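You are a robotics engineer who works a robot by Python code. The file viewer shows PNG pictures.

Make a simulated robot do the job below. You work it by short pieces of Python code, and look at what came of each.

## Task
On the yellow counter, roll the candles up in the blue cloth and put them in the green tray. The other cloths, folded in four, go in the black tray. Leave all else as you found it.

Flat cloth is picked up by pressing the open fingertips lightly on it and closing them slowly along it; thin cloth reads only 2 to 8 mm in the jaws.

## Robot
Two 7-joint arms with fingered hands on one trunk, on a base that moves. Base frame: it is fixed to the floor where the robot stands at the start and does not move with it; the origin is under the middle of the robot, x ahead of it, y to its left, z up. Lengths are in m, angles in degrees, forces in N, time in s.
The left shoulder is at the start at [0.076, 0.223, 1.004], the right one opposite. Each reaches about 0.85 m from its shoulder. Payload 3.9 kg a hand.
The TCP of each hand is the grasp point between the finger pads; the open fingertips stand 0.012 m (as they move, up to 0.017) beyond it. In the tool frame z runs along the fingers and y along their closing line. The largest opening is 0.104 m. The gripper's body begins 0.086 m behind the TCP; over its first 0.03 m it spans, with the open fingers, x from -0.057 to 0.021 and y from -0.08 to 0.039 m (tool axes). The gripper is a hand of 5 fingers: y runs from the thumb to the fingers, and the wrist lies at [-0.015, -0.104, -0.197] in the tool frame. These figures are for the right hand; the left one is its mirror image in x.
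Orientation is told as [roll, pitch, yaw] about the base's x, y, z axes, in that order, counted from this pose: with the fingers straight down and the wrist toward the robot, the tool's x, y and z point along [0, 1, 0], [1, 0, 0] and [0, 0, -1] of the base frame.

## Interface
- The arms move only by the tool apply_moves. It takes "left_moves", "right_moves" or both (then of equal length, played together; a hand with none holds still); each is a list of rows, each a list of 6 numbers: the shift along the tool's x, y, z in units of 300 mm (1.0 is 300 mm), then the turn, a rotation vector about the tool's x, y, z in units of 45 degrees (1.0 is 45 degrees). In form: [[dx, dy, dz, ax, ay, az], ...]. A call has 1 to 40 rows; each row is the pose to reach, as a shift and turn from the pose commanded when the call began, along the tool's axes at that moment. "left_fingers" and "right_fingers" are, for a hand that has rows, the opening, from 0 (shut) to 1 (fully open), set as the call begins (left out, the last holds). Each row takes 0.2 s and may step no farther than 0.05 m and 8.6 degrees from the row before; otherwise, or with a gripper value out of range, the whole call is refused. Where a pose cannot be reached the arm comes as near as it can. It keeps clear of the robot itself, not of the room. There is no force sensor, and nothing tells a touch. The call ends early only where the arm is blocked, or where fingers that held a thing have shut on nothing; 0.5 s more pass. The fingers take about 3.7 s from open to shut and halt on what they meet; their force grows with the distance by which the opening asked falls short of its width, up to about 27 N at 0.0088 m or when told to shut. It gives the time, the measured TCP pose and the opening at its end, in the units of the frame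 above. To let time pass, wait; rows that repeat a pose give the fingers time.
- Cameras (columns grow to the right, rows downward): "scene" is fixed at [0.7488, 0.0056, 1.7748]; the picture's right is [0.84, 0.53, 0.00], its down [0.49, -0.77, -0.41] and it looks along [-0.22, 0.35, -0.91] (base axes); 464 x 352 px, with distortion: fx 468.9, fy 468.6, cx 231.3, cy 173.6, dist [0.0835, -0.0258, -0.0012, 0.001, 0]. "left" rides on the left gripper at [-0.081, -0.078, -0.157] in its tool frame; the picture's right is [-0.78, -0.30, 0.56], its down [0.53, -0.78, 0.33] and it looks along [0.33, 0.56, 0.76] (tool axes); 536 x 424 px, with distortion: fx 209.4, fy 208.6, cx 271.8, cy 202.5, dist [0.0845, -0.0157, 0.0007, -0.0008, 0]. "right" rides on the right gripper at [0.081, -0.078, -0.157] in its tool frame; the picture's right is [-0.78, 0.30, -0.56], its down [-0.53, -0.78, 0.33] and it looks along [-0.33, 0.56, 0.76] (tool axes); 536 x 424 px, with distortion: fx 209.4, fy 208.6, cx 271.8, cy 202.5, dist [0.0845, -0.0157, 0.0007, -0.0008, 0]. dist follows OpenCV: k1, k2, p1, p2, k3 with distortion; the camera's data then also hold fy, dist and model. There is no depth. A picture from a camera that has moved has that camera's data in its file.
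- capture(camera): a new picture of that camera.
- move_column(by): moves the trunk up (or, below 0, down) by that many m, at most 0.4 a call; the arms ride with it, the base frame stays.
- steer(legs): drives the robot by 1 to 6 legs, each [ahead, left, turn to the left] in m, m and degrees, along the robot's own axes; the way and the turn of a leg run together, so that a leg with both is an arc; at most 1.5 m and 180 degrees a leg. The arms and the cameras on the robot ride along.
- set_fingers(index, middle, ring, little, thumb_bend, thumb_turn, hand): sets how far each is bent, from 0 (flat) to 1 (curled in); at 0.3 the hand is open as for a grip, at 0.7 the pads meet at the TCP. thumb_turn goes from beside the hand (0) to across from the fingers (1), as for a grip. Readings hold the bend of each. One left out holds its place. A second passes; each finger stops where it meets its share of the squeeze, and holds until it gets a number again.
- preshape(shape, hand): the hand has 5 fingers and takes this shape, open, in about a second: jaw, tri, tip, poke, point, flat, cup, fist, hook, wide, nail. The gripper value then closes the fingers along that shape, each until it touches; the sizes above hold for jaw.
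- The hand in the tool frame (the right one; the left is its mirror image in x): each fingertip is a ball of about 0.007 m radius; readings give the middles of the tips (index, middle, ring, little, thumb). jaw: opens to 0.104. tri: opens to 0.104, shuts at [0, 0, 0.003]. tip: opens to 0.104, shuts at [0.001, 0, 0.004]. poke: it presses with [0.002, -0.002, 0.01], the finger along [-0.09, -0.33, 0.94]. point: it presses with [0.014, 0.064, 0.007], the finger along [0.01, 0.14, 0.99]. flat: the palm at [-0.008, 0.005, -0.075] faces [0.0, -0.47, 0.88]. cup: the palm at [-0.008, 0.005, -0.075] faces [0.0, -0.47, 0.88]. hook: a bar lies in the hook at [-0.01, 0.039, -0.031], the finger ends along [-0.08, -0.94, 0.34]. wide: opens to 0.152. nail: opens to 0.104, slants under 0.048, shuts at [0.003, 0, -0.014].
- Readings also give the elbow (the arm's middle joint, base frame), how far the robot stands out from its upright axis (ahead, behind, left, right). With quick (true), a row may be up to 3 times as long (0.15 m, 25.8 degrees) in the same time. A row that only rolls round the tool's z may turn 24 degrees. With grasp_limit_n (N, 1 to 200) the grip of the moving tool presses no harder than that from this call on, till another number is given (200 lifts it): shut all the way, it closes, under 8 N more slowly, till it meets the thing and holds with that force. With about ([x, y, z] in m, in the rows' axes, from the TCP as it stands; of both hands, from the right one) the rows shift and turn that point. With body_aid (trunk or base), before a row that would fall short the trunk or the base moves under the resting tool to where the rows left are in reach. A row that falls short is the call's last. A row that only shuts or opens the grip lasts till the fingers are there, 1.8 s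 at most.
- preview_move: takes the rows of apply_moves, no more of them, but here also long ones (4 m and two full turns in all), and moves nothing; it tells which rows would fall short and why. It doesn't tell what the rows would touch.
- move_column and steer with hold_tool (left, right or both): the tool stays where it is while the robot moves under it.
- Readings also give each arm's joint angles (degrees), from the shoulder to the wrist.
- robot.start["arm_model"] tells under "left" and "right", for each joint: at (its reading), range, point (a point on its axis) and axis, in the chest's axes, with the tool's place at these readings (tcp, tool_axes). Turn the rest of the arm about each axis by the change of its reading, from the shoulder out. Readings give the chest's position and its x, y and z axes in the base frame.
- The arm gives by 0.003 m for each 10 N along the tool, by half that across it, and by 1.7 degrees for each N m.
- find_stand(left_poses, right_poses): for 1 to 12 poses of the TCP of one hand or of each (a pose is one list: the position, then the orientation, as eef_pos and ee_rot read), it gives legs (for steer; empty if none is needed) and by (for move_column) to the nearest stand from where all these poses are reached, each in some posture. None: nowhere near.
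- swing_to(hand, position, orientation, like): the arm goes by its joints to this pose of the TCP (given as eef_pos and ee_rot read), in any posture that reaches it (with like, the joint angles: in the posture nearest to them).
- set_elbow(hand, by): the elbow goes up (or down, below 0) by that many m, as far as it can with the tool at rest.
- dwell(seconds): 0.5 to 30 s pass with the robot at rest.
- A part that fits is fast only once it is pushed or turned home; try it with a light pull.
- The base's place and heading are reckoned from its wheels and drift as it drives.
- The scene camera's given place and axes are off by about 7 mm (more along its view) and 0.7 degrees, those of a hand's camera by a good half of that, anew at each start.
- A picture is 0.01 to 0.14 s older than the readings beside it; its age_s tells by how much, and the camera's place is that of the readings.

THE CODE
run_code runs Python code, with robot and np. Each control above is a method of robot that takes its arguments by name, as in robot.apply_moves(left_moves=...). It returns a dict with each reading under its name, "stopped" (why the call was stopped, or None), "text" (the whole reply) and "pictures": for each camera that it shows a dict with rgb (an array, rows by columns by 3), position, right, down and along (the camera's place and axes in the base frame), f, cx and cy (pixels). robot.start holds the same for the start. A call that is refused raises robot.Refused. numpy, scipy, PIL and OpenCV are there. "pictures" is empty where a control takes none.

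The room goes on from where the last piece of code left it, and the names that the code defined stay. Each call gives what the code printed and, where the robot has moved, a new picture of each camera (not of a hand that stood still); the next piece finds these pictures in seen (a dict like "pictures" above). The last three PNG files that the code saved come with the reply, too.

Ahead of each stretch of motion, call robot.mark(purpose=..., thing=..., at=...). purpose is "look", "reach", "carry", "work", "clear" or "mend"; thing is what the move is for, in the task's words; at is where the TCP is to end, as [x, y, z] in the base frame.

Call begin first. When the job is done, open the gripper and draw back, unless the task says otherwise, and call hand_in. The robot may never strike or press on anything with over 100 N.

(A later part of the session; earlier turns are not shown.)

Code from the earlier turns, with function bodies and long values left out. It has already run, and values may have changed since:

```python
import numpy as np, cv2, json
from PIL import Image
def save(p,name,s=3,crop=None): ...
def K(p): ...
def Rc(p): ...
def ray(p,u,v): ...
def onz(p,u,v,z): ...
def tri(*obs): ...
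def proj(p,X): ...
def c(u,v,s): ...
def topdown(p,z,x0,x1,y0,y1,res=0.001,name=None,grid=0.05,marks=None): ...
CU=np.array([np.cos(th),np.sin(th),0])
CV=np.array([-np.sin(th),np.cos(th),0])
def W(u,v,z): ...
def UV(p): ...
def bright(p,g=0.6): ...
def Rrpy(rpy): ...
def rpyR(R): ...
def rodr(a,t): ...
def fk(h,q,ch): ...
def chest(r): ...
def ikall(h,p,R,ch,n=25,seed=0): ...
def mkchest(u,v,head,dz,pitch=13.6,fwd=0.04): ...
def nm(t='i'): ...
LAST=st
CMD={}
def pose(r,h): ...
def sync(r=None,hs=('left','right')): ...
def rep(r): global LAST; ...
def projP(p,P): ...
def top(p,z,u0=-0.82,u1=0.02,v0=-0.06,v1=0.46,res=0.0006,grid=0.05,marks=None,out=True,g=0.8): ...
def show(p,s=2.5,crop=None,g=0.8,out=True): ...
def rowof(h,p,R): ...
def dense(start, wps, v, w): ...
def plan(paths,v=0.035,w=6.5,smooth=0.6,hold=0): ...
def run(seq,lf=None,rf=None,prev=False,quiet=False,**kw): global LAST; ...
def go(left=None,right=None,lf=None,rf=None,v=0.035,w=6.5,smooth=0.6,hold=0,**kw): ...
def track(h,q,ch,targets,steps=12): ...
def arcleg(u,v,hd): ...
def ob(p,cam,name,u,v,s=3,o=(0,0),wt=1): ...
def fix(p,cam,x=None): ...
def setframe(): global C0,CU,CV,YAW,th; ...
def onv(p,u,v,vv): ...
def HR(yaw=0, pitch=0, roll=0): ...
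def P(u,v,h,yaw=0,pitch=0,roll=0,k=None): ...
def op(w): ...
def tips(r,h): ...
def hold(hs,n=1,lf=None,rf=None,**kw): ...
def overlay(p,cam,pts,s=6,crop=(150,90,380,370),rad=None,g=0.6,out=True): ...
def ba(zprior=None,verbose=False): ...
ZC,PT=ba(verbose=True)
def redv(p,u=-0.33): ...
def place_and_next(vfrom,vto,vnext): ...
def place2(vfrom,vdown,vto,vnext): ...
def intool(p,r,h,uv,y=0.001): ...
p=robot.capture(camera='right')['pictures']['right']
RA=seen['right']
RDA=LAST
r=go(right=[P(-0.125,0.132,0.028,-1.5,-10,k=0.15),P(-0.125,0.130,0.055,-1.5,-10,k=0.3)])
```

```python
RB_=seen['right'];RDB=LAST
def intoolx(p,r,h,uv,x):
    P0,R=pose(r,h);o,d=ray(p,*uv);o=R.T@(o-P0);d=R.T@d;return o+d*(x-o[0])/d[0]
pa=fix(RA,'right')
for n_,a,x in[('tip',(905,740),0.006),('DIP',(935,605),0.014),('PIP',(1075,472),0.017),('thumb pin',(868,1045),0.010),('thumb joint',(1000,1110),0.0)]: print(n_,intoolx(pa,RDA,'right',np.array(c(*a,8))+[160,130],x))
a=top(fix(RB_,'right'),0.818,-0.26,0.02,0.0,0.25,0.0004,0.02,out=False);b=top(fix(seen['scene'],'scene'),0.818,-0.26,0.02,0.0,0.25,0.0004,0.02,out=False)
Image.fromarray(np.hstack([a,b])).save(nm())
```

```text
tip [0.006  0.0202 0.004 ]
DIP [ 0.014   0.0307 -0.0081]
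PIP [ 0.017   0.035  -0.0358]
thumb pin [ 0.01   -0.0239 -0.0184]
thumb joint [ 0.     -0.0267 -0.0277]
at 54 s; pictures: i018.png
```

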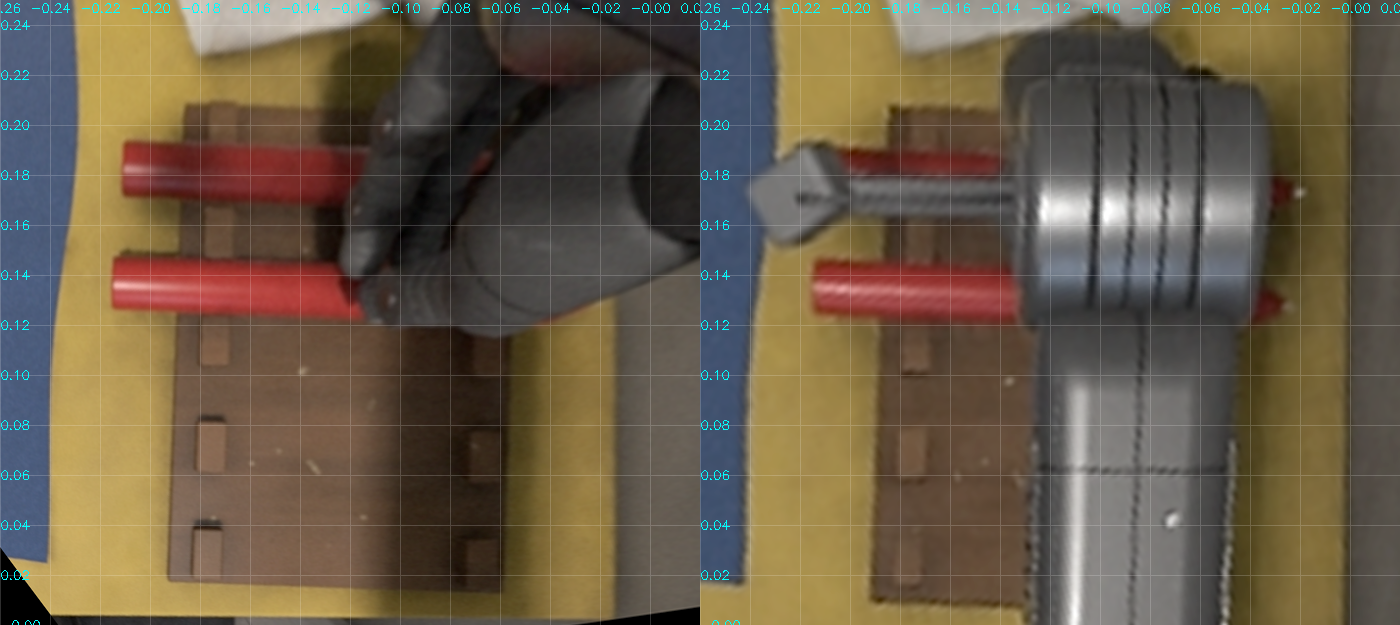

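```python
robot.mark(purpose='reach',thing='candle',at=list(W(-0.127,0.186,0.815)))
r=go(right=[P(-0.127,0.186,0.052,-1.5,2,k=0.4),P(-0.127,0.186,0.0135,-1.5,4,k=0.22)],rf=op(0.032));print(r['right_fingertips'],UV(CMD['right'][0]))
p=robot.capture(camera='right')['pictures']['right'];overlay(p,'right',tips(LAST,'right'),rad=0.007,s=7,crop=(160,130,360,320));
```

```text
t 56.4 stopped None
  left uvz [-0.7429  0.0854  0.9633] rot [-0.1, 0.0, 95.7] w 0.1038 elb [-1.01 -0.17  1.07] q [28, 54, -34, 132, 35, -87, 52]
  right uvz [-0.1271  0.1862  0.8196] rot [0.2, -3.9, 99.8] w 0.0304 elb [-0.15 -0.23  0.99] q [23, 30, -9, 78, 34, -57, -3]
[[0.006, 0.023, 0.0041], [-0.0104, 0.0228, 0.004], [-0.0285, 0.0243, 0.0003], [-0.042, 0.0246, -0.0117], [0.0008, -0.0239, 0.0028]] [-0.127   0.186   0.8157]
at 56 s; pictures: scene, right, i019.png
```

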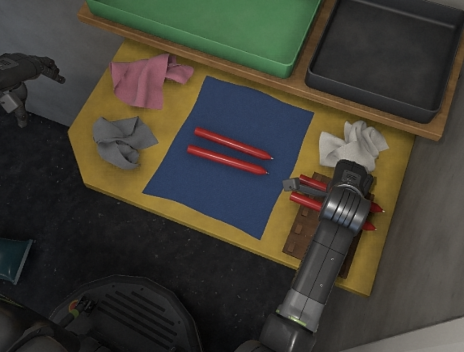

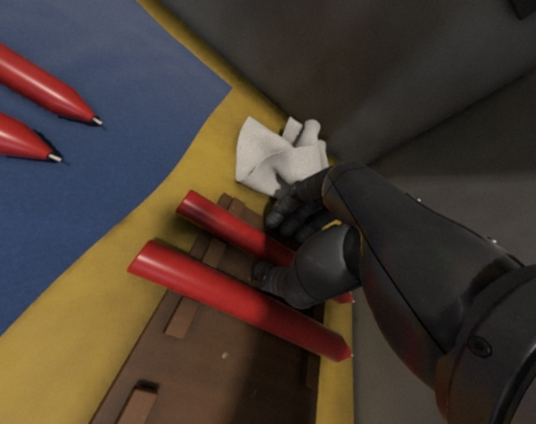

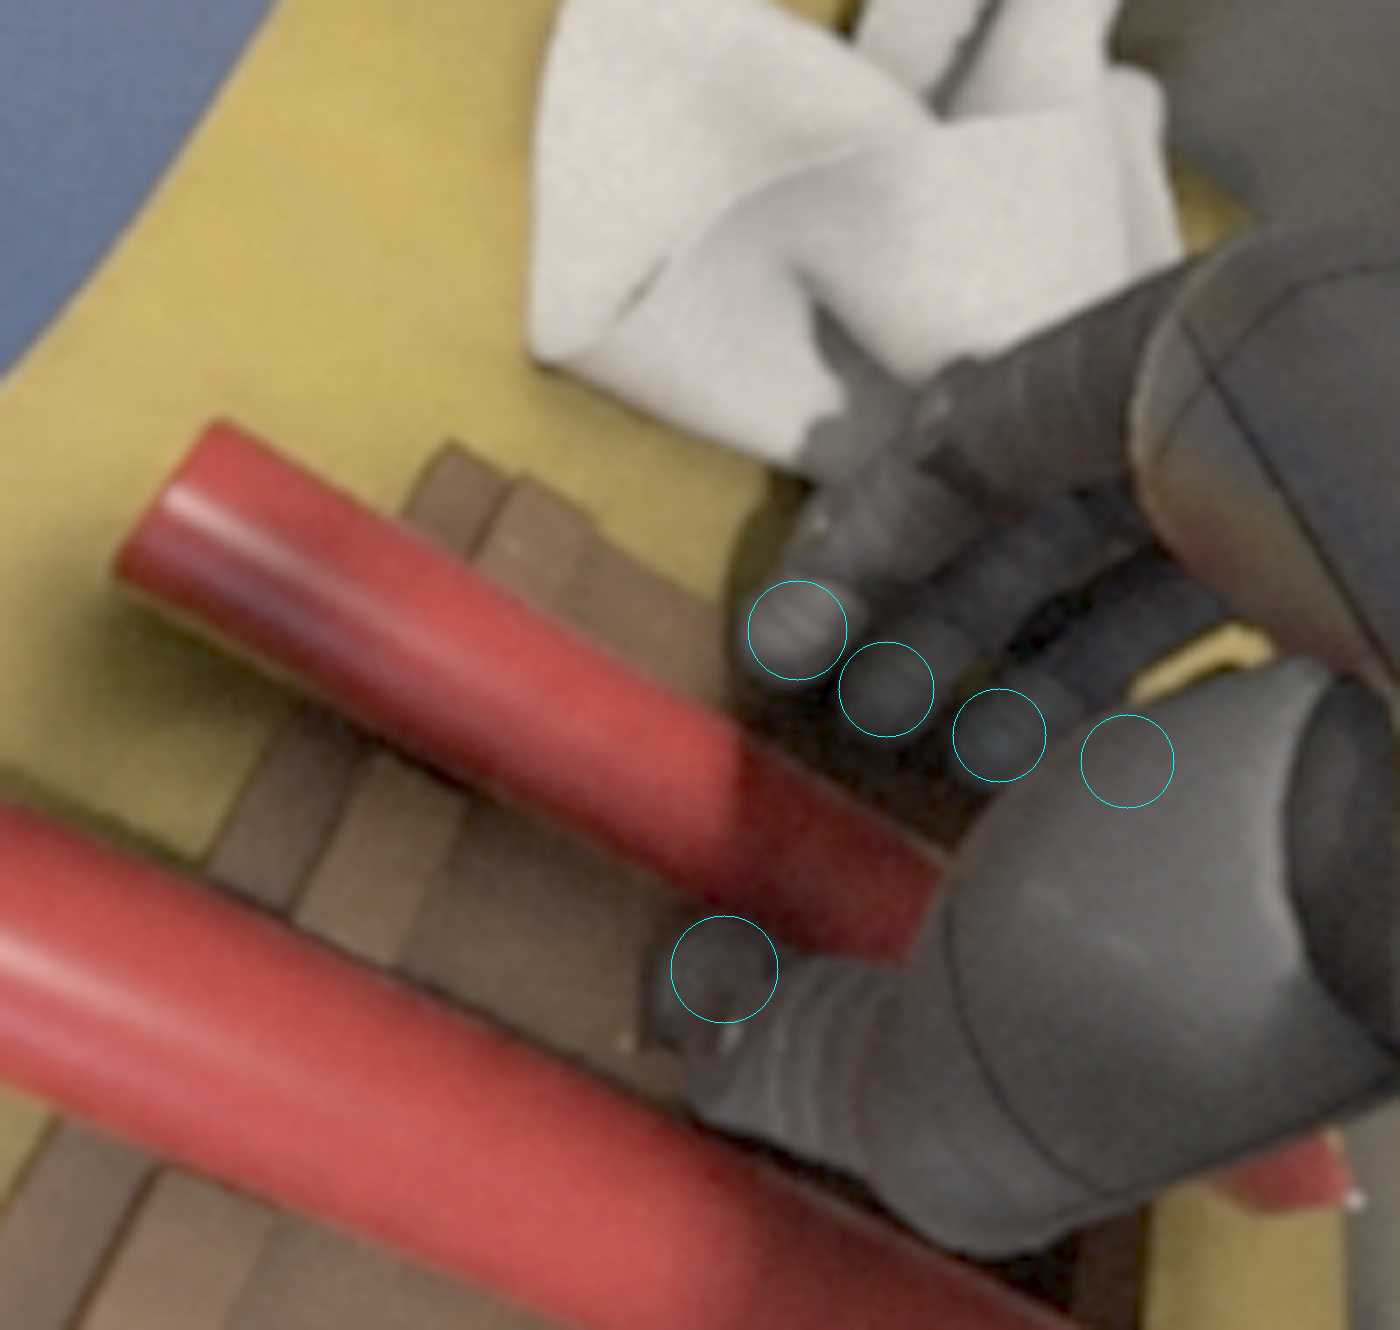

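```python
RC=seen['right'];RDC=LAST
r=go(right=[P(-0.127,0.1835,0.0163,-1.5,3,k=0.3)],rf=0,grasp_limit_n=5,hold=4);print(r['right_fingertips'],UV(CMD['right'][0]),r['right_bend'])
p=robot.capture(camera='right')['pictures']['right'];overlay(p,'right',tips(LAST,'right'),rad=0.007,s=7,crop=(160,130,360,320));
```

```text
t 58.0 stopped None
  left uvz [-0.7425  0.0861  0.963 ] rot [0.0, 0.0, 95.7] w 0.1038 elb [-1.01 -0.17  1.07] q [28, 54, -34, 132, 35, -87, 52]
  right uvz [-0.1271  0.1838  0.8195] rot [-0.1, -3.1, 99.9] w 0.0139 elb [-0.15 -0.23  0.99] q [23, 30, -9, 78, 34, -58, -3]
[[0.0052, 0.011, 0.0045], [-0.0108, 0.0126, 0.004], [-0.0267, 0.0113, 0.001], [-0.0433, 0.0077, -0.0113], [-0.0003, -0.0203, 0.0026]] [-0.127   0.1835  0.8185] [0.66, 0.66, 0.67, 0.71, 0.61, 1.0]
at 58 s; pictures: scene, right, i020.png
```

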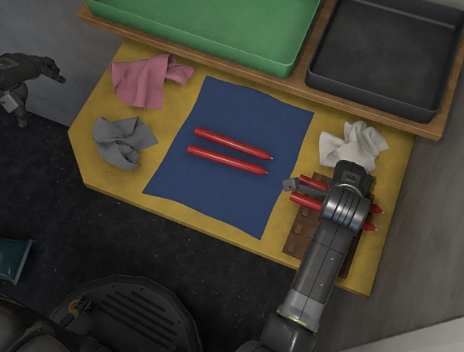

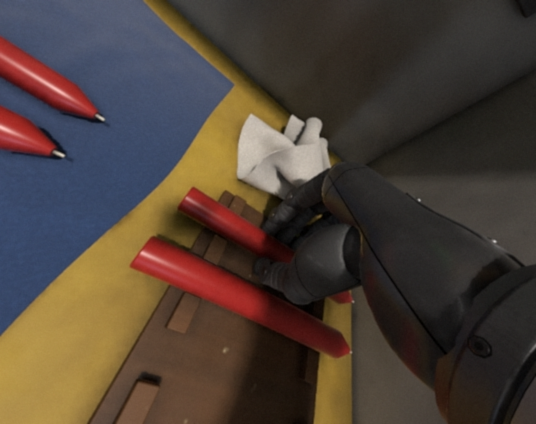

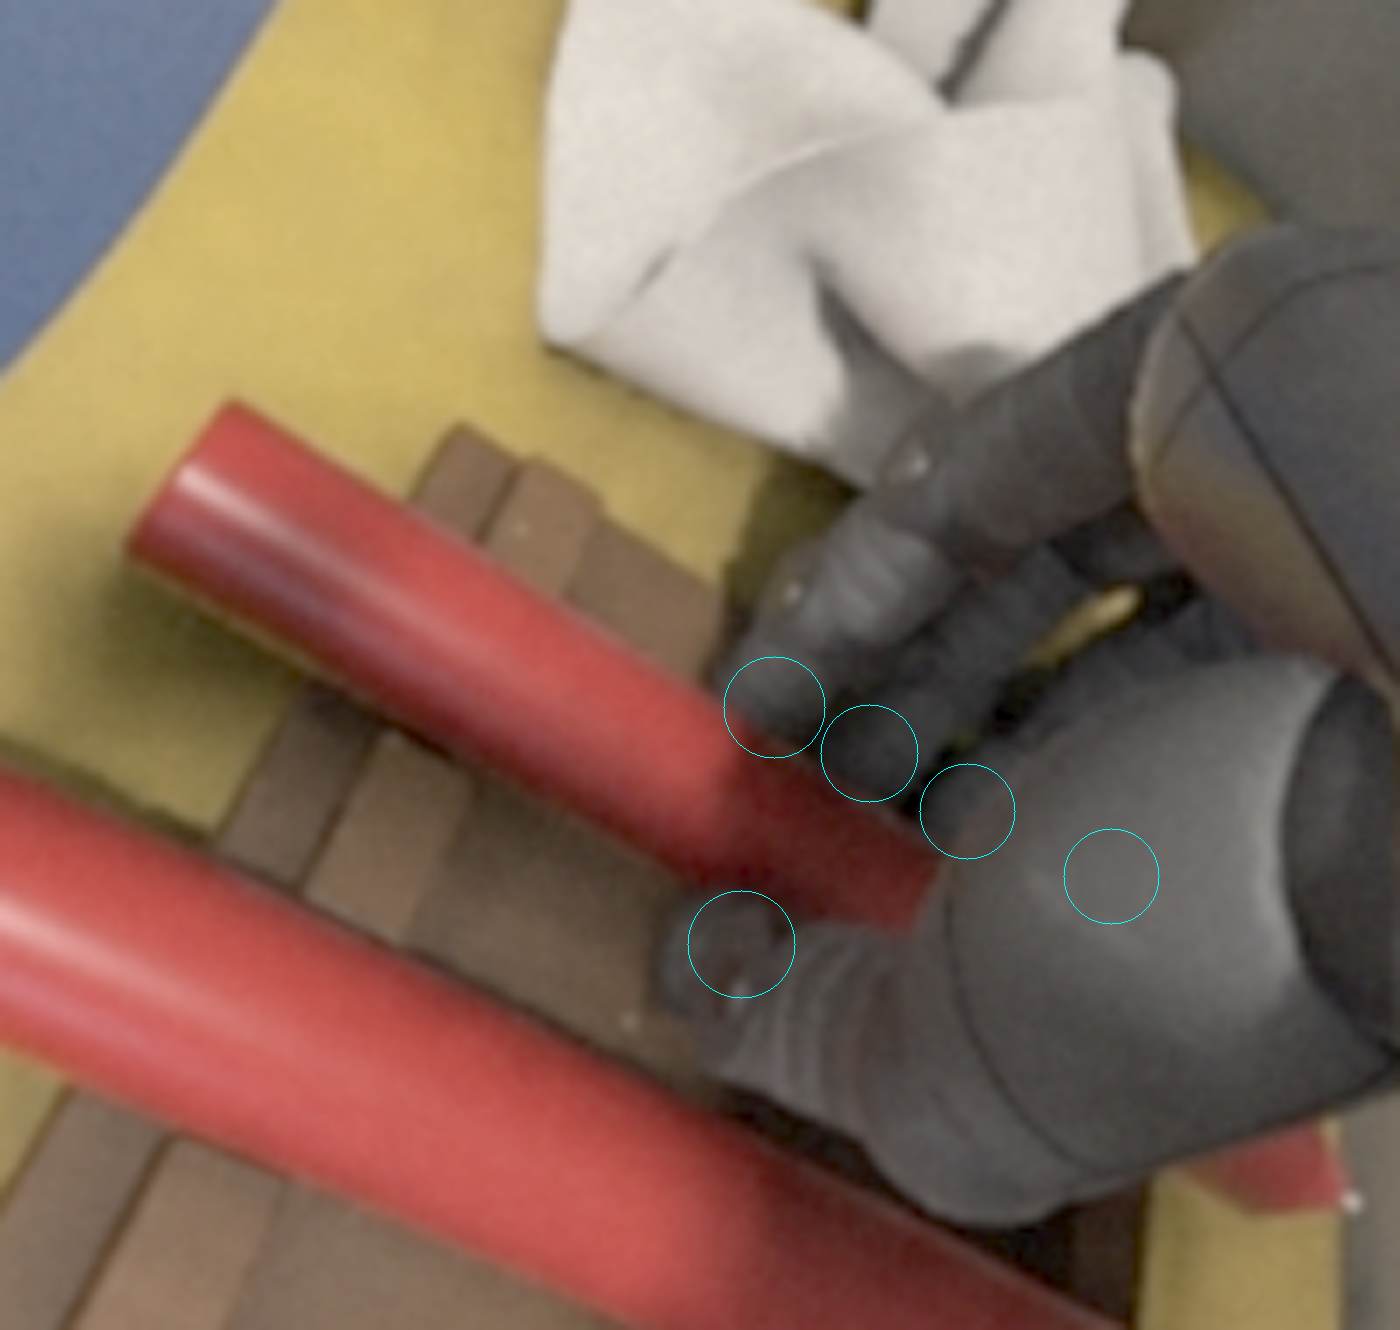

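```python
robot.mark(purpose='carry',thing='candle',at=list(W(-0.386,0.146,ZC+0.013)))
r=go(right=[P(-0.127,0.1835,0.03,-1.5,3,k=0.25),P(-0.127,0.1835,0.06,-1.5,3,k=0.5),P(-0.25,0.15,0.066,-1,1),P(-0.386,0.119,0.046,-1,0),P(-0.386,0.119,0.015,-1,0,k=0.35),P(-0.386,0.146,0.0135,-1,0,k=0.15)]);print(r['right_fingertips'],UV(CMD['right'][0]))
```

```text
t 63.1 stopped None
  left uvz [-0.7433  0.0862  0.9628] rot [-0.1, 0.0, 95.7] w 0.1038 elb [-1.01 -0.17  1.07] q [28, 54, -34, 132, 35, -87, 52]
  right uvz [-0.3858  0.1453  0.8157] rot [0.2, -0.1, 100.6] w 0.0133 elb [-0.25 -0.23  0.94] q [20, 13, -30, 97, 5, -73, 28]
[[0.0059, 0.0118, 0.0052], [-0.0108, 0.0126, 0.004], [-0.0275, 0.0097, -0.0004], [-0.0433, 0.0077, -0.0113], [-0.0003, -0.0203, 0.0026]] [-0.386   0.146   0.8157]
at 63 s; pictures: scene, right
```

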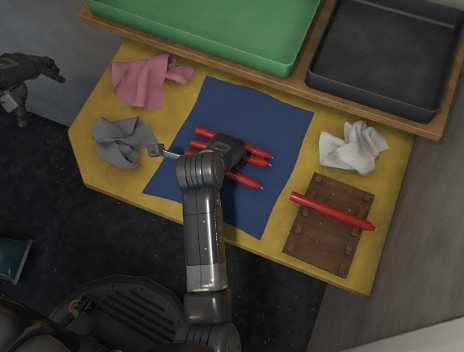

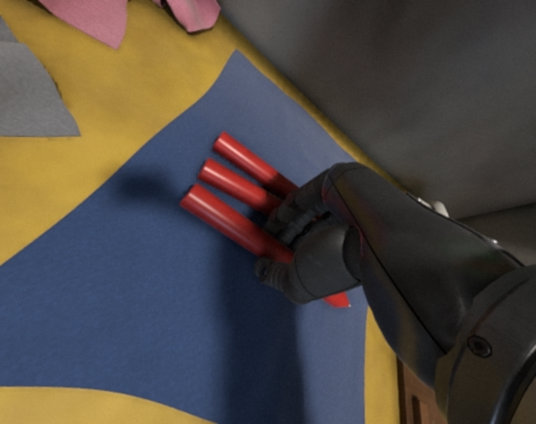

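```python
s=fix(seen['scene'],'scene')
def redv2(p,u,h):
    im=top(p,ZC+h,u-0.005,u+0.005,0.0,0.4,0.0005,None,out=False,g=1).astype(float)
    m=((im[...,0]>2.0*im[...,1])&(im[...,0]>1.8*im[...,2])).mean(1)>0.5
    d=np.diff(np.r_[0,m,0].astype(int));a=np.where(d==1)[0];b=np.where(d==-1)[0]
    return [(float(round(0.4-(i+j)/2*0.0005,4)),float(round((j-i)*0.0005,4))) for i,j in zip(a,b)]
print([redv2(s,u,0.016) for u in(-0.2,-0.127,-0.05)])
robot.mark(purpose='clear',thing='candle',at=list(W(-0.386,0.143,ZC+0.05)))
r=go(right=[P(-0.386,0.1425,0.014,-1,0,k=0.2)],rf=op(0.027),hold=2,quiet=True)
r=rep(robot.set_elbow(hand='right',by=-0.025))
robot.mark(purpose='reach',thing='candle',at=list(W(-0.127,0.133,ZC+0.0165)))
r=go(right=[P(-0.386,0.1425,0.05,-1,0,k=0.5),P(-0.25,0.137,0.068,-2),P(-0.127,0.133,0.056,-2),P(-0.127,0.133,0.0168,-2,k=0.3)],rf=op(0.031));print(r['stands out'],UV(CMD['right'][0]))
r=hold(['right'],1,rf=0,grasp_limit_n=5);print(r['right_fingertips'])
```

```text
[[(0.1403, 0.0095), (0.128, 0.009)], [(0.1315, 0.024)], [(0.129, 0.023)]]
t 65.1 stopped None
  left uvz [-0.7438  0.086   0.9628] rot [-0.1, 0.0, 95.7] w 0.1038 elb [-1.01 -0.17  1.07] q [28, 54, -34, 132, 34, -87, 52]
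  right uvz [-0.3864  0.1418  0.8159] rot [0.2, 0.0, 100.7] w 0.0279 elb [-0.28 -0.24  0.93] q [16, 6, -22, 97, 1, -74, 19]
t 69.2 stopped None
  left uvz [-0.7423  0.086   0.9631] rot [0.0, 0.0, 95.7] w 0.1038 elb [-1.01 -0.17  1.07] q [28, 54, -34, 132, 35, -87, 52]
  right uvz [-0.1271  0.1328  0.8191] rot [0.2, -0.2, 99.5] w 0.0313 elb [-0.13 -0.27  0.98] q [15, 34, -6, 88, 35, -62, 1]
[0.57, 0.33, 0.56, 0.47] [-0.127  0.133  0.819]
t 70.7 stopped None
  left uvz [-0.7423  0.086   0.9631] rot [0.0, 0.0, 95.7] w 0.1038 elb [-1.01 -0.17  1.07] q [28, 54, -34, 132, 35, -87, 52]
  right uvz [-0.1271  0.1328  0.8192] rot [0.2, -0.2, 99.5] w 0.0189 elb [-0.13 -0.27  0.98] q [15, 34, -6, 88, 35, -62, 1]
[[0.0062, 0.016, 0.0038], [-0.0106, 0.0157, 0.0038], [-0.0274, 0.0179, -0.0001], [-0.0429, 0.0129, -0.0117], [-0.0002, -0.0164, 0.0029]]
at 71 s; pictures: scene, right
```

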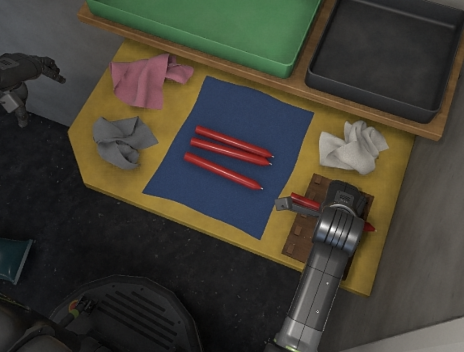

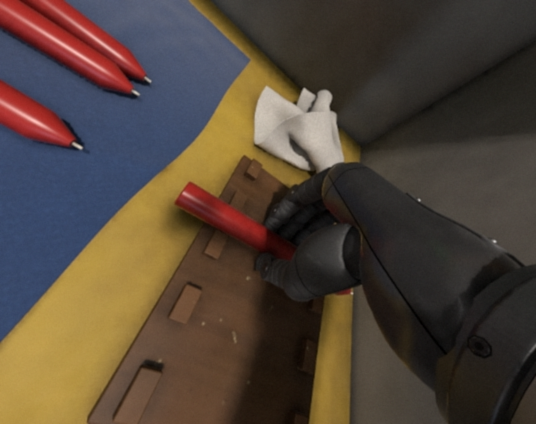

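```python
s=fix(seen['scene'],'scene');print([redv2(s,u,0.011) for u in(-0.46,-0.38,-0.31)])
robot.mark(purpose='carry',thing='candle',at=list(W(-0.384,0.122,ZC+0.0135)))
r=go(right=[P(-0.127,0.133,0.03,-2,k=0.25),P(-0.127,0.133,0.06,-2,k=0.5),P(-0.25,0.11,0.064,-1),P(-0.384,0.086,0.046,0),P(-0.384,0.086,0.015,0,k=0.35),P(-0.384,0.122,0.0135,0,k=0.15)]);print(r['right_fingertips'],UV(CMD['right'][0]))
robot.mark(purpose='clear',thing='candle',at=list(W(-0.28,0.05,ZC+0.07)))
r=go(right=[P(-0.384,0.121,0.014,0,0,k=0.2)],rf=op(0.027),hold=2,quiet=True)
r=go(right=[P(-0.384,0.121,0.048,0,k=0.5),P(-0.27,0.04,0.075,10)],rf=op(0.04))
```

```text
[[(0.2133, 0.0215), (0.181, 0.022), (0.1405, 0.021)], [(0.219, 0.009), (0.2058, 0.0095), (0.1928, 0.0105), (0.1793, 0.0085), (0.1415, 0.009), (0.1293, 0.0085)], [(0.201, 0.043), (0.131, 0.021)]]
t 76.0 stopped None
  left uvz [-0.7433  0.0861  0.9628] rot [-0.1, 0.0, 95.7] w 0.1038 elb [-1.01 -0.17  1.07] q [28, 54, -34, 132, 35, -87, 52]
  right uvz [-0.3847  0.1218  0.8161] rot [-0.1, 0.0, 101.6] w 0.0177 elb [-0.25 -0.25  0.94] q [15, 13, -28, 102, 4, -75, 25]
[[0.0054, 0.0151, 0.0034], [-0.0114, 0.0159, 0.0017], [-0.0274, 0.0179, -0.0001], [-0.0417, 0.0112, -0.0115], [0.0009, -0.0173, 0.0027]] [-0.384   0.122   0.8157]
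t 80.2 stopped None
  left uvz [-0.7428  0.0856  0.9631] rot [0.0, 0.0, 95.7] w 0.1038 elb [-1.01 -0.17  1.07] q [28, 54, -34, 132, 35, -87, 52]
  right uvz [-0.2696  0.0393  0.8774] rot [0.1, -0.1, 111.4] w 0.0366 elb [-0.14 -0.33  0.97] q [3, 34, -11, 122, 30, -77, 12]
at 80 s; pictures: scene, right
```

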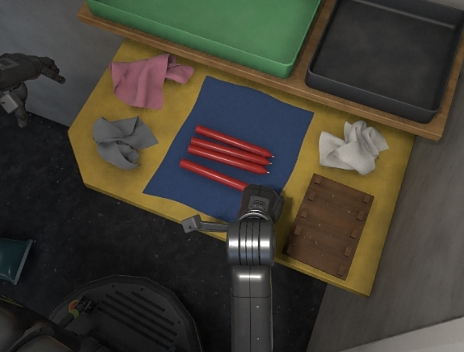

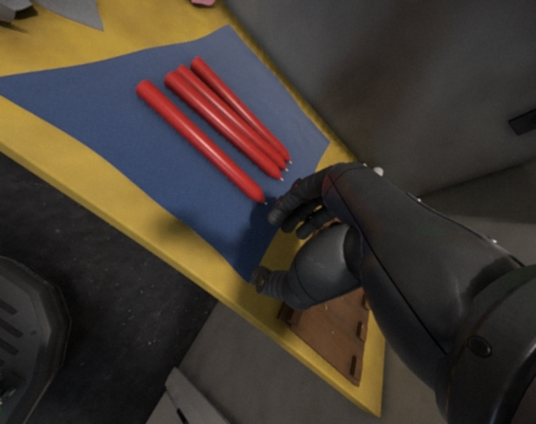

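```python
s=fix(seen['scene'],'scene');print([redv2(s,u,0.011) for u in(-0.46,-0.31)])
sync(hs=('left',))
robot.mark(purpose='reach',thing='blue cloth',at=list(W(-0.29,0.058,ZC+0.012)))
Lw=[P(-0.62,0.06,0.11,-12,1),P(-0.478,0.061,0.05,-15,1),P(-0.478,0.061,0.02,-15,1,k=0.4)]
Rw=[P(-0.28,0.05,0.06,13,1),P(-0.29,0.058,0.045,15,1),P(-0.29,0.058,0.02,15,1,k=0.4)]
go(left=Lw,right=Rw,prev=True)
r=go(left=Lw,right=Rw,lf=op(0.032),rf=op(0.032));print(r['left_fingertips'],r['right_fingertips'])
```

```text
[[(0.2143, 0.0215), (0.1718, 0.0425), (0.1218, 0.0205)], [(0.1908, 0.0645)]]
12 rows every row is in reach
left 
t 83.7 stopped None
  left uvz [-0.4786  0.0621  0.8218] rot [0.0, -0.8, 86.5] w 0.0329 elb [-0.81 -0.13  0.96] q [30, 13, -65, 103, 1, -83, 58]
  right uvz [-0.2892  0.0577  0.8224] rot [-0.1, -0.9, 116.3] w 0.031 elb [-0.16 -0.32  0.96] q [4, 31, -16, 113, 28, -67, 6]
[[-0.0058, 0.0235, 0.0041], [0.0109, 0.0234, 0.0044], [0.0272, 0.0236, 0.0002], [0.041, 0.0264, -0.0116], [-0.0004, -0.0239, 0.0027]] [[0.0051, 0.0234, 0.0044], [-0.0109, 0.0233, 0.0044], [-0.0272, 0.024, -0.0002], [-0.042, 0.0255, -0.0127], [0.0003, -0.0241, 0.0034]]
at 84 s; pictures: scene, right, left
```

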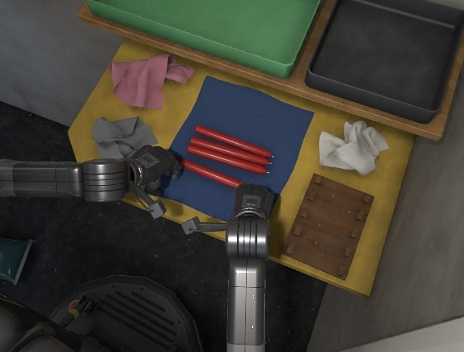

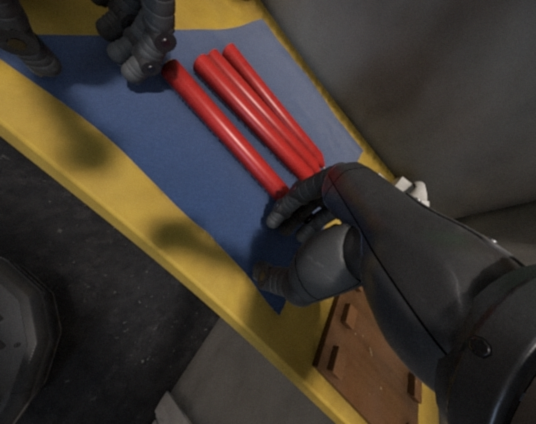

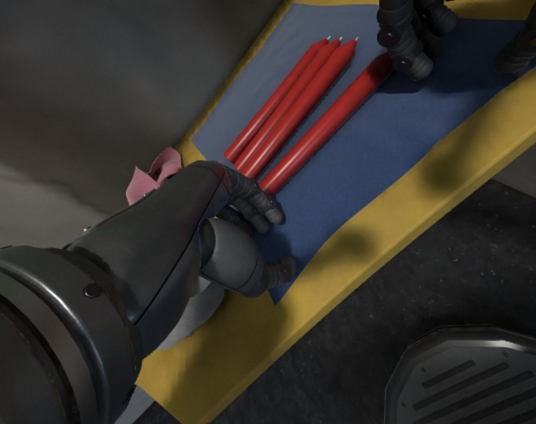

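```python
LD,RD_=seen['left'],seen['right'];RDD=LAST
robot.mark(purpose='reach',thing='blue cloth',at=list(W(-0.29,0.058,ZC+0.011)))
r=go(left=[P(-0.478,0.061,0.0095,-15,1,k=0.15)],right=[P(-0.29,0.058,0.0095,15,1,k=0.15)]);print(UV(CMD['right'][0]),r['left_fingertips'],r['right_fingertips'])
a=overlay(robot.capture(camera='left')['pictures']['left'],'left',np.vstack([tips(LAST,'left'),tips(LAST,'right')]),s=3,crop=(200,0,536,340),rad=0.007,out=False)
b=overlay(robot.capture(camera='right')['pictures']['right'],'right',np.vstack([tips(LAST,'left'),tips(LAST,'right')]),s=3,crop=(0,0,336,340),rad=0.007,out=False)
Image.fromarray(np.hstack([a,b])).save(nm())
```

```text
t 84.7 stopped None
  left uvz [-0.4781  0.0627  0.8128] rot [0.0, -0.8, 86.5] w 0.0329 elb [-0.81 -0.13  0.96] q [30, 13, -65, 102, 0, -82, 58]
  right uvz [-0.2898  0.0576  0.8119] rot [-0.1, -0.8, 116.3] w 0.031 elb [-0.16 -0.33  0.96] q [3, 31, -17, 112, 28, -65, 5]
[-0.29    0.058   0.8117] [[-0.0058, 0.0235, 0.0041], [0.0109, 0.0234, 0.0044], [0.0272, 0.0236, 0.0002], [0.041, 0.0264, -0.0116], [-0.0004, -0.0239, 0.0027]] [[0.0051, 0.0234, 0.0044], [-0.0109, 0.0233, 0.0044], [-0.0272, 0.024, -0.0002], [-0.042, 0.0255, -0.0127], [0.0003, -0.0241, 0.0034]]
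at 85 s; pictures: scene, right, left
```

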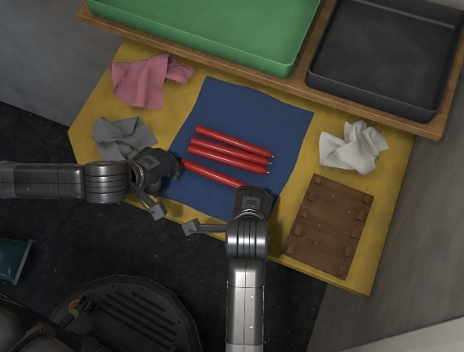

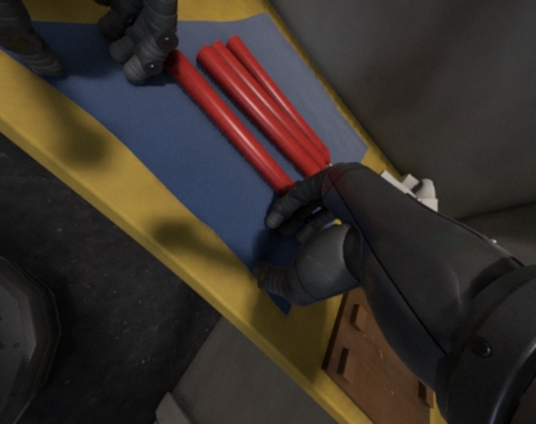

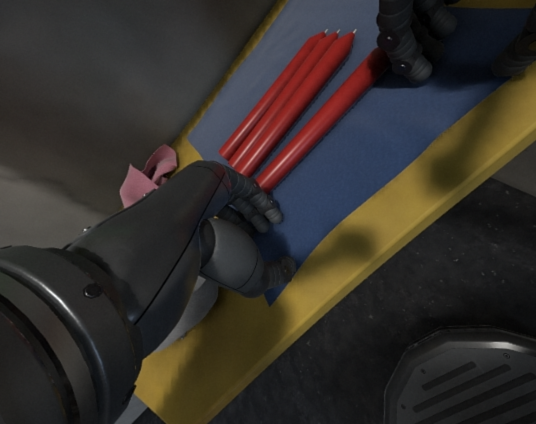

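```python
r=go(left=[P(-0.478,0.062,0.006,-15,1,k=0.15)],right=[P(-0.29,0.0595,0.006,15,1,k=0.15)]);print(UV(CMD['right'][0]),r['left_fingertips'],r['right_fingertips'])
def both(s=2.9,g=0.6,tip=True):
    T=np.vstack([tips(LAST,'left'),tips(LAST,'right')]) if tip else np.zeros((1,3))
    a=overlay(robot.capture(camera='left')['pictures']['left'],'left',T,s=s,crop=(200,0,536,400),rad=0.007,out=False,g=g)
    b=overlay(robot.capture(camera='right')['pictures']['right'],'right',T,s=s,crop=(0,0,336,400),rad=0.007,out=False,g=g)
    Image.fromarray(np.hstack([a,b])).save(nm())
both()
```

```text
t 85.3 stopped None
  left uvz [-0.4781  0.0624  0.8131] rot [-0.2, -0.8, 86.5] w 0.031 elb [-0.81 -0.13  0.96] q [30, 13, -65, 102, 1, -81, 58]
  right uvz [-0.29    0.0581  0.811 ] rot [-0.1, -1.0, 116.3] w 0.0313 elb [-0.16 -0.33  0.96] q [3, 31, -17, 111, 28, -65, 5]
[-0.29    0.0595  0.8082] [[-0.0058, 0.0235, 0.0041], [0.0109, 0.0234, 0.0044], [0.0272, 0.0236, 0.0002], [0.041, 0.0264, -0.0116], [-0.0004, -0.0239, 0.0027]] [[0.0051, 0.0234, 0.0044], [-0.0109, 0.0233, 0.0044], [-0.0272, 0.024, -0.0002], [-0.042, 0.0255, -0.0127], [0.0003, -0.0241, 0.0034]]
at 85 s; pictures: scene, i022.png
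```

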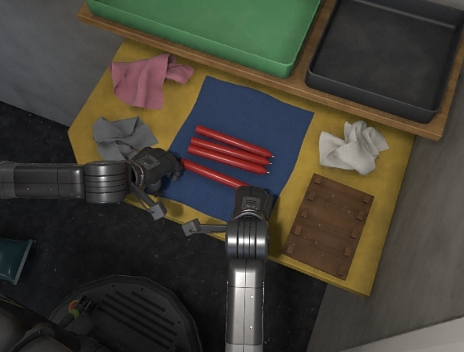

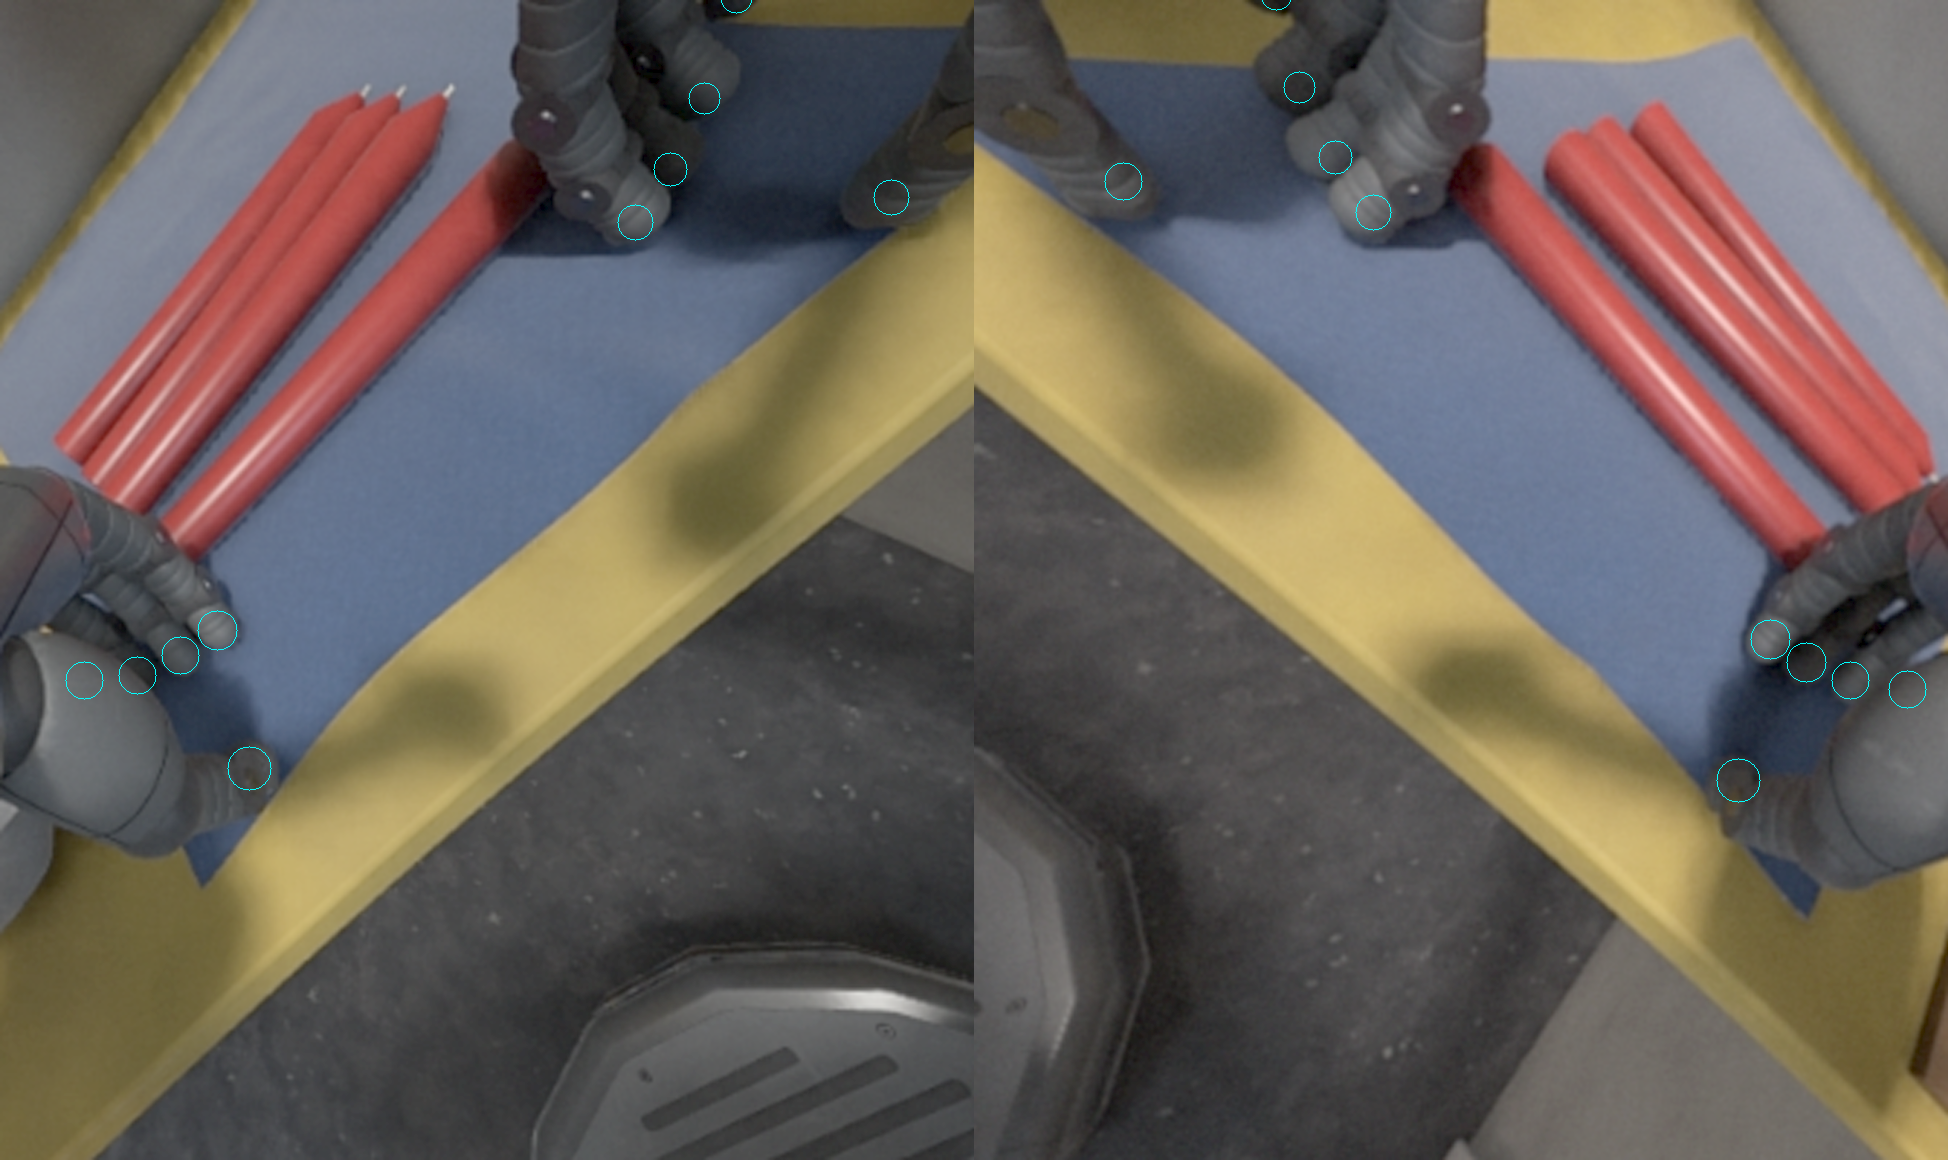

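```python
HC={'left':0.8131-ZC,'right':0.8112-ZC};ZT={'left':0.8130,'right':0.8112}
def shifted(h,d,tool=False):
    p,R=CMD[h];return (p+(R@np.array(d) if tool else d[0]*CU+d[1]*CV+np.array([0,0,d[2]])),R)
def pinch(hs,adv=0.0,press=0.0013,n=7,lim=15,zs=None):
    seq={}
    for h in hs:
        p,R=CMD[h];y=R[:,1]*[1,1,0];y/=np.linalg.norm(y);a=adv[h] if isinstance(adv,dict) else adv
        z=(zs[h] if zs else ZT[h]-press)
        seq[h]=[(np.r_[(p+y*a*min(1,(i+1)/(n-1)))[:2],z],R) for i in range(n)]
    r=run(seq,lf=0 if 'left' in hs else None,rf=0 if 'right' in hs else None,grasp_limit_n=lim)
    for h in hs: print(h,r[h+'_fingertips'])
    return r
robot.mark(purpose='work',thing='blue cloth',at=list(W(-0.293,0.07,0.81)))
r=pinch(['left','right'],0.011,n=8);both()
```

```text
t 87.4 stopped None
  left uvz [-0.4751  0.0737  0.8128] rot [0.0, -0.8, 86.5] w 0.0 elb [-0.8  -0.13  0.97] q [30, 12, -64, 100, 1, -80, 57]
  right uvz [-0.2929  0.0696  0.8109] rot [-0.1, -0.9, 116.3] w 0.0 elb [-0.16 -0.32  0.96] q [5, 30, -18, 109, 27, -65, 5]
left [[-0.0041, 0.0052, 0.0051], [0.0117, -0.003, 0.0046], [0.0262, -0.0001, 0.0006], [0.0431, 0.0014, -0.0121], [0.0006, -0.0028, 0.0021]]
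right [[0.0083, 0.0027, 0.0033], [-0.0097, 0.0019, 0.0044], [-0.027, -0.0003, -0.0001], [-0.0426, 0.0019, -0.0119], [0.0004, -0.0074, 0.004]]
at 88 s; pictures: scene, right, left, i023.png
```

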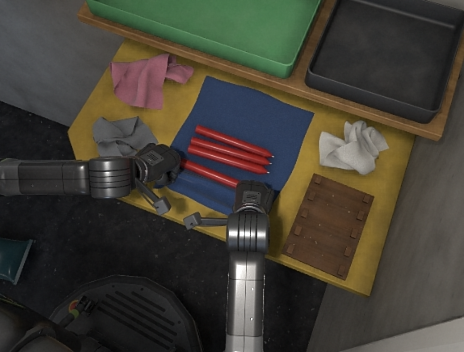

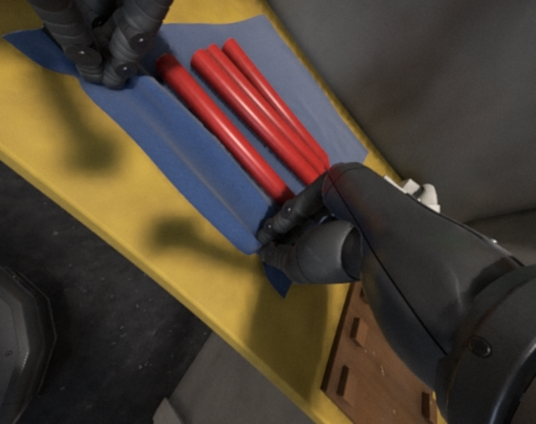

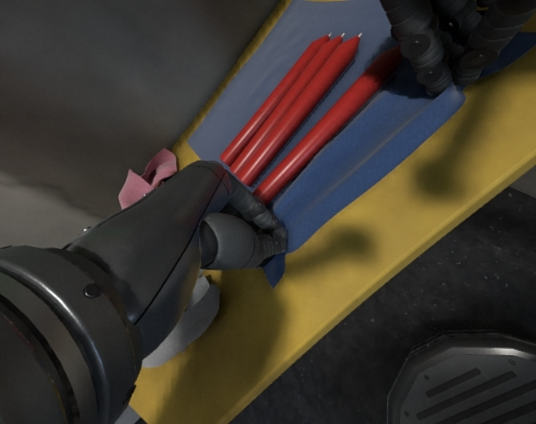

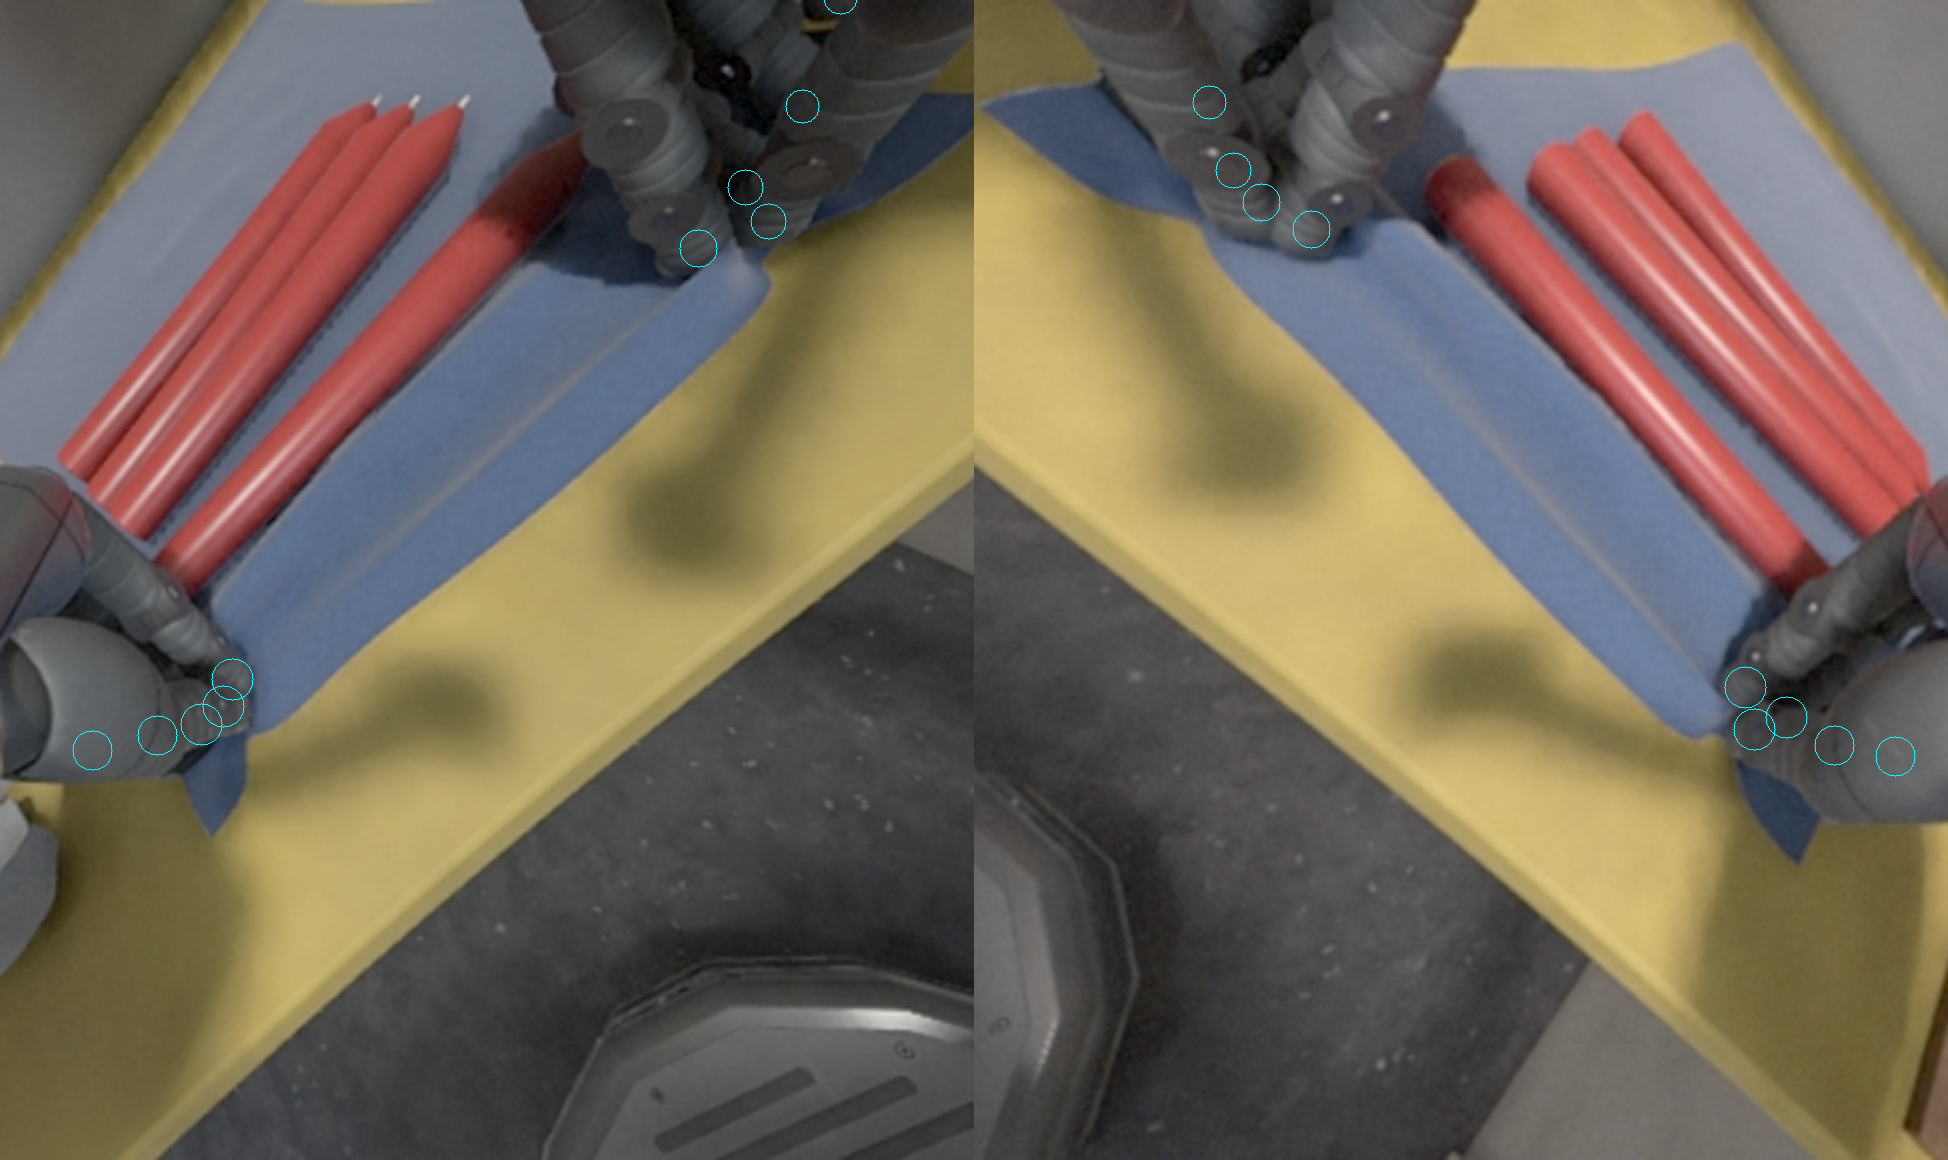

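```python
r=go(left=[shifted('left',[0,0.004,0.03])],right=[shifted('right',[0,0.004,0.032])],v=0.01);print(r['left_fingertips'],r['right_fingertips']);both(tip=False)
```

```text
t 89.2 stopped None
  left uvz [-0.4755  0.0786  0.8413] rot [0.0, -0.8, 86.5] w 0.0 elb [-0.8  -0.12  0.97] q [32, 12, -62, 103, 3, -85, 56]
  right uvz [-0.293   0.0738  0.8422] rot [-0.1, -0.9, 116.3] w 0.0 elb [-0.16 -0.3   0.96] q [8, 30, -17, 113, 29, -70, 6]
[[-0.0056, 0.0051, 0.0037], [0.0108, 0.0025, 0.0041], [0.0266, 0.0035, -0.0001], [0.0425, 0.0046, -0.0117], [0.0003, -0.0047, 0.0025]] [[0.0083, 0.0027, 0.0033], [-0.0097, 0.0019, 0.0044], [-0.027, -0.0003, -0.0001], [-0.0426, 0.0019, -0.0119], [0.0001, -0.0076, 0.0032]]
at 90 s; pictures: scene, right, left, i024.png
```

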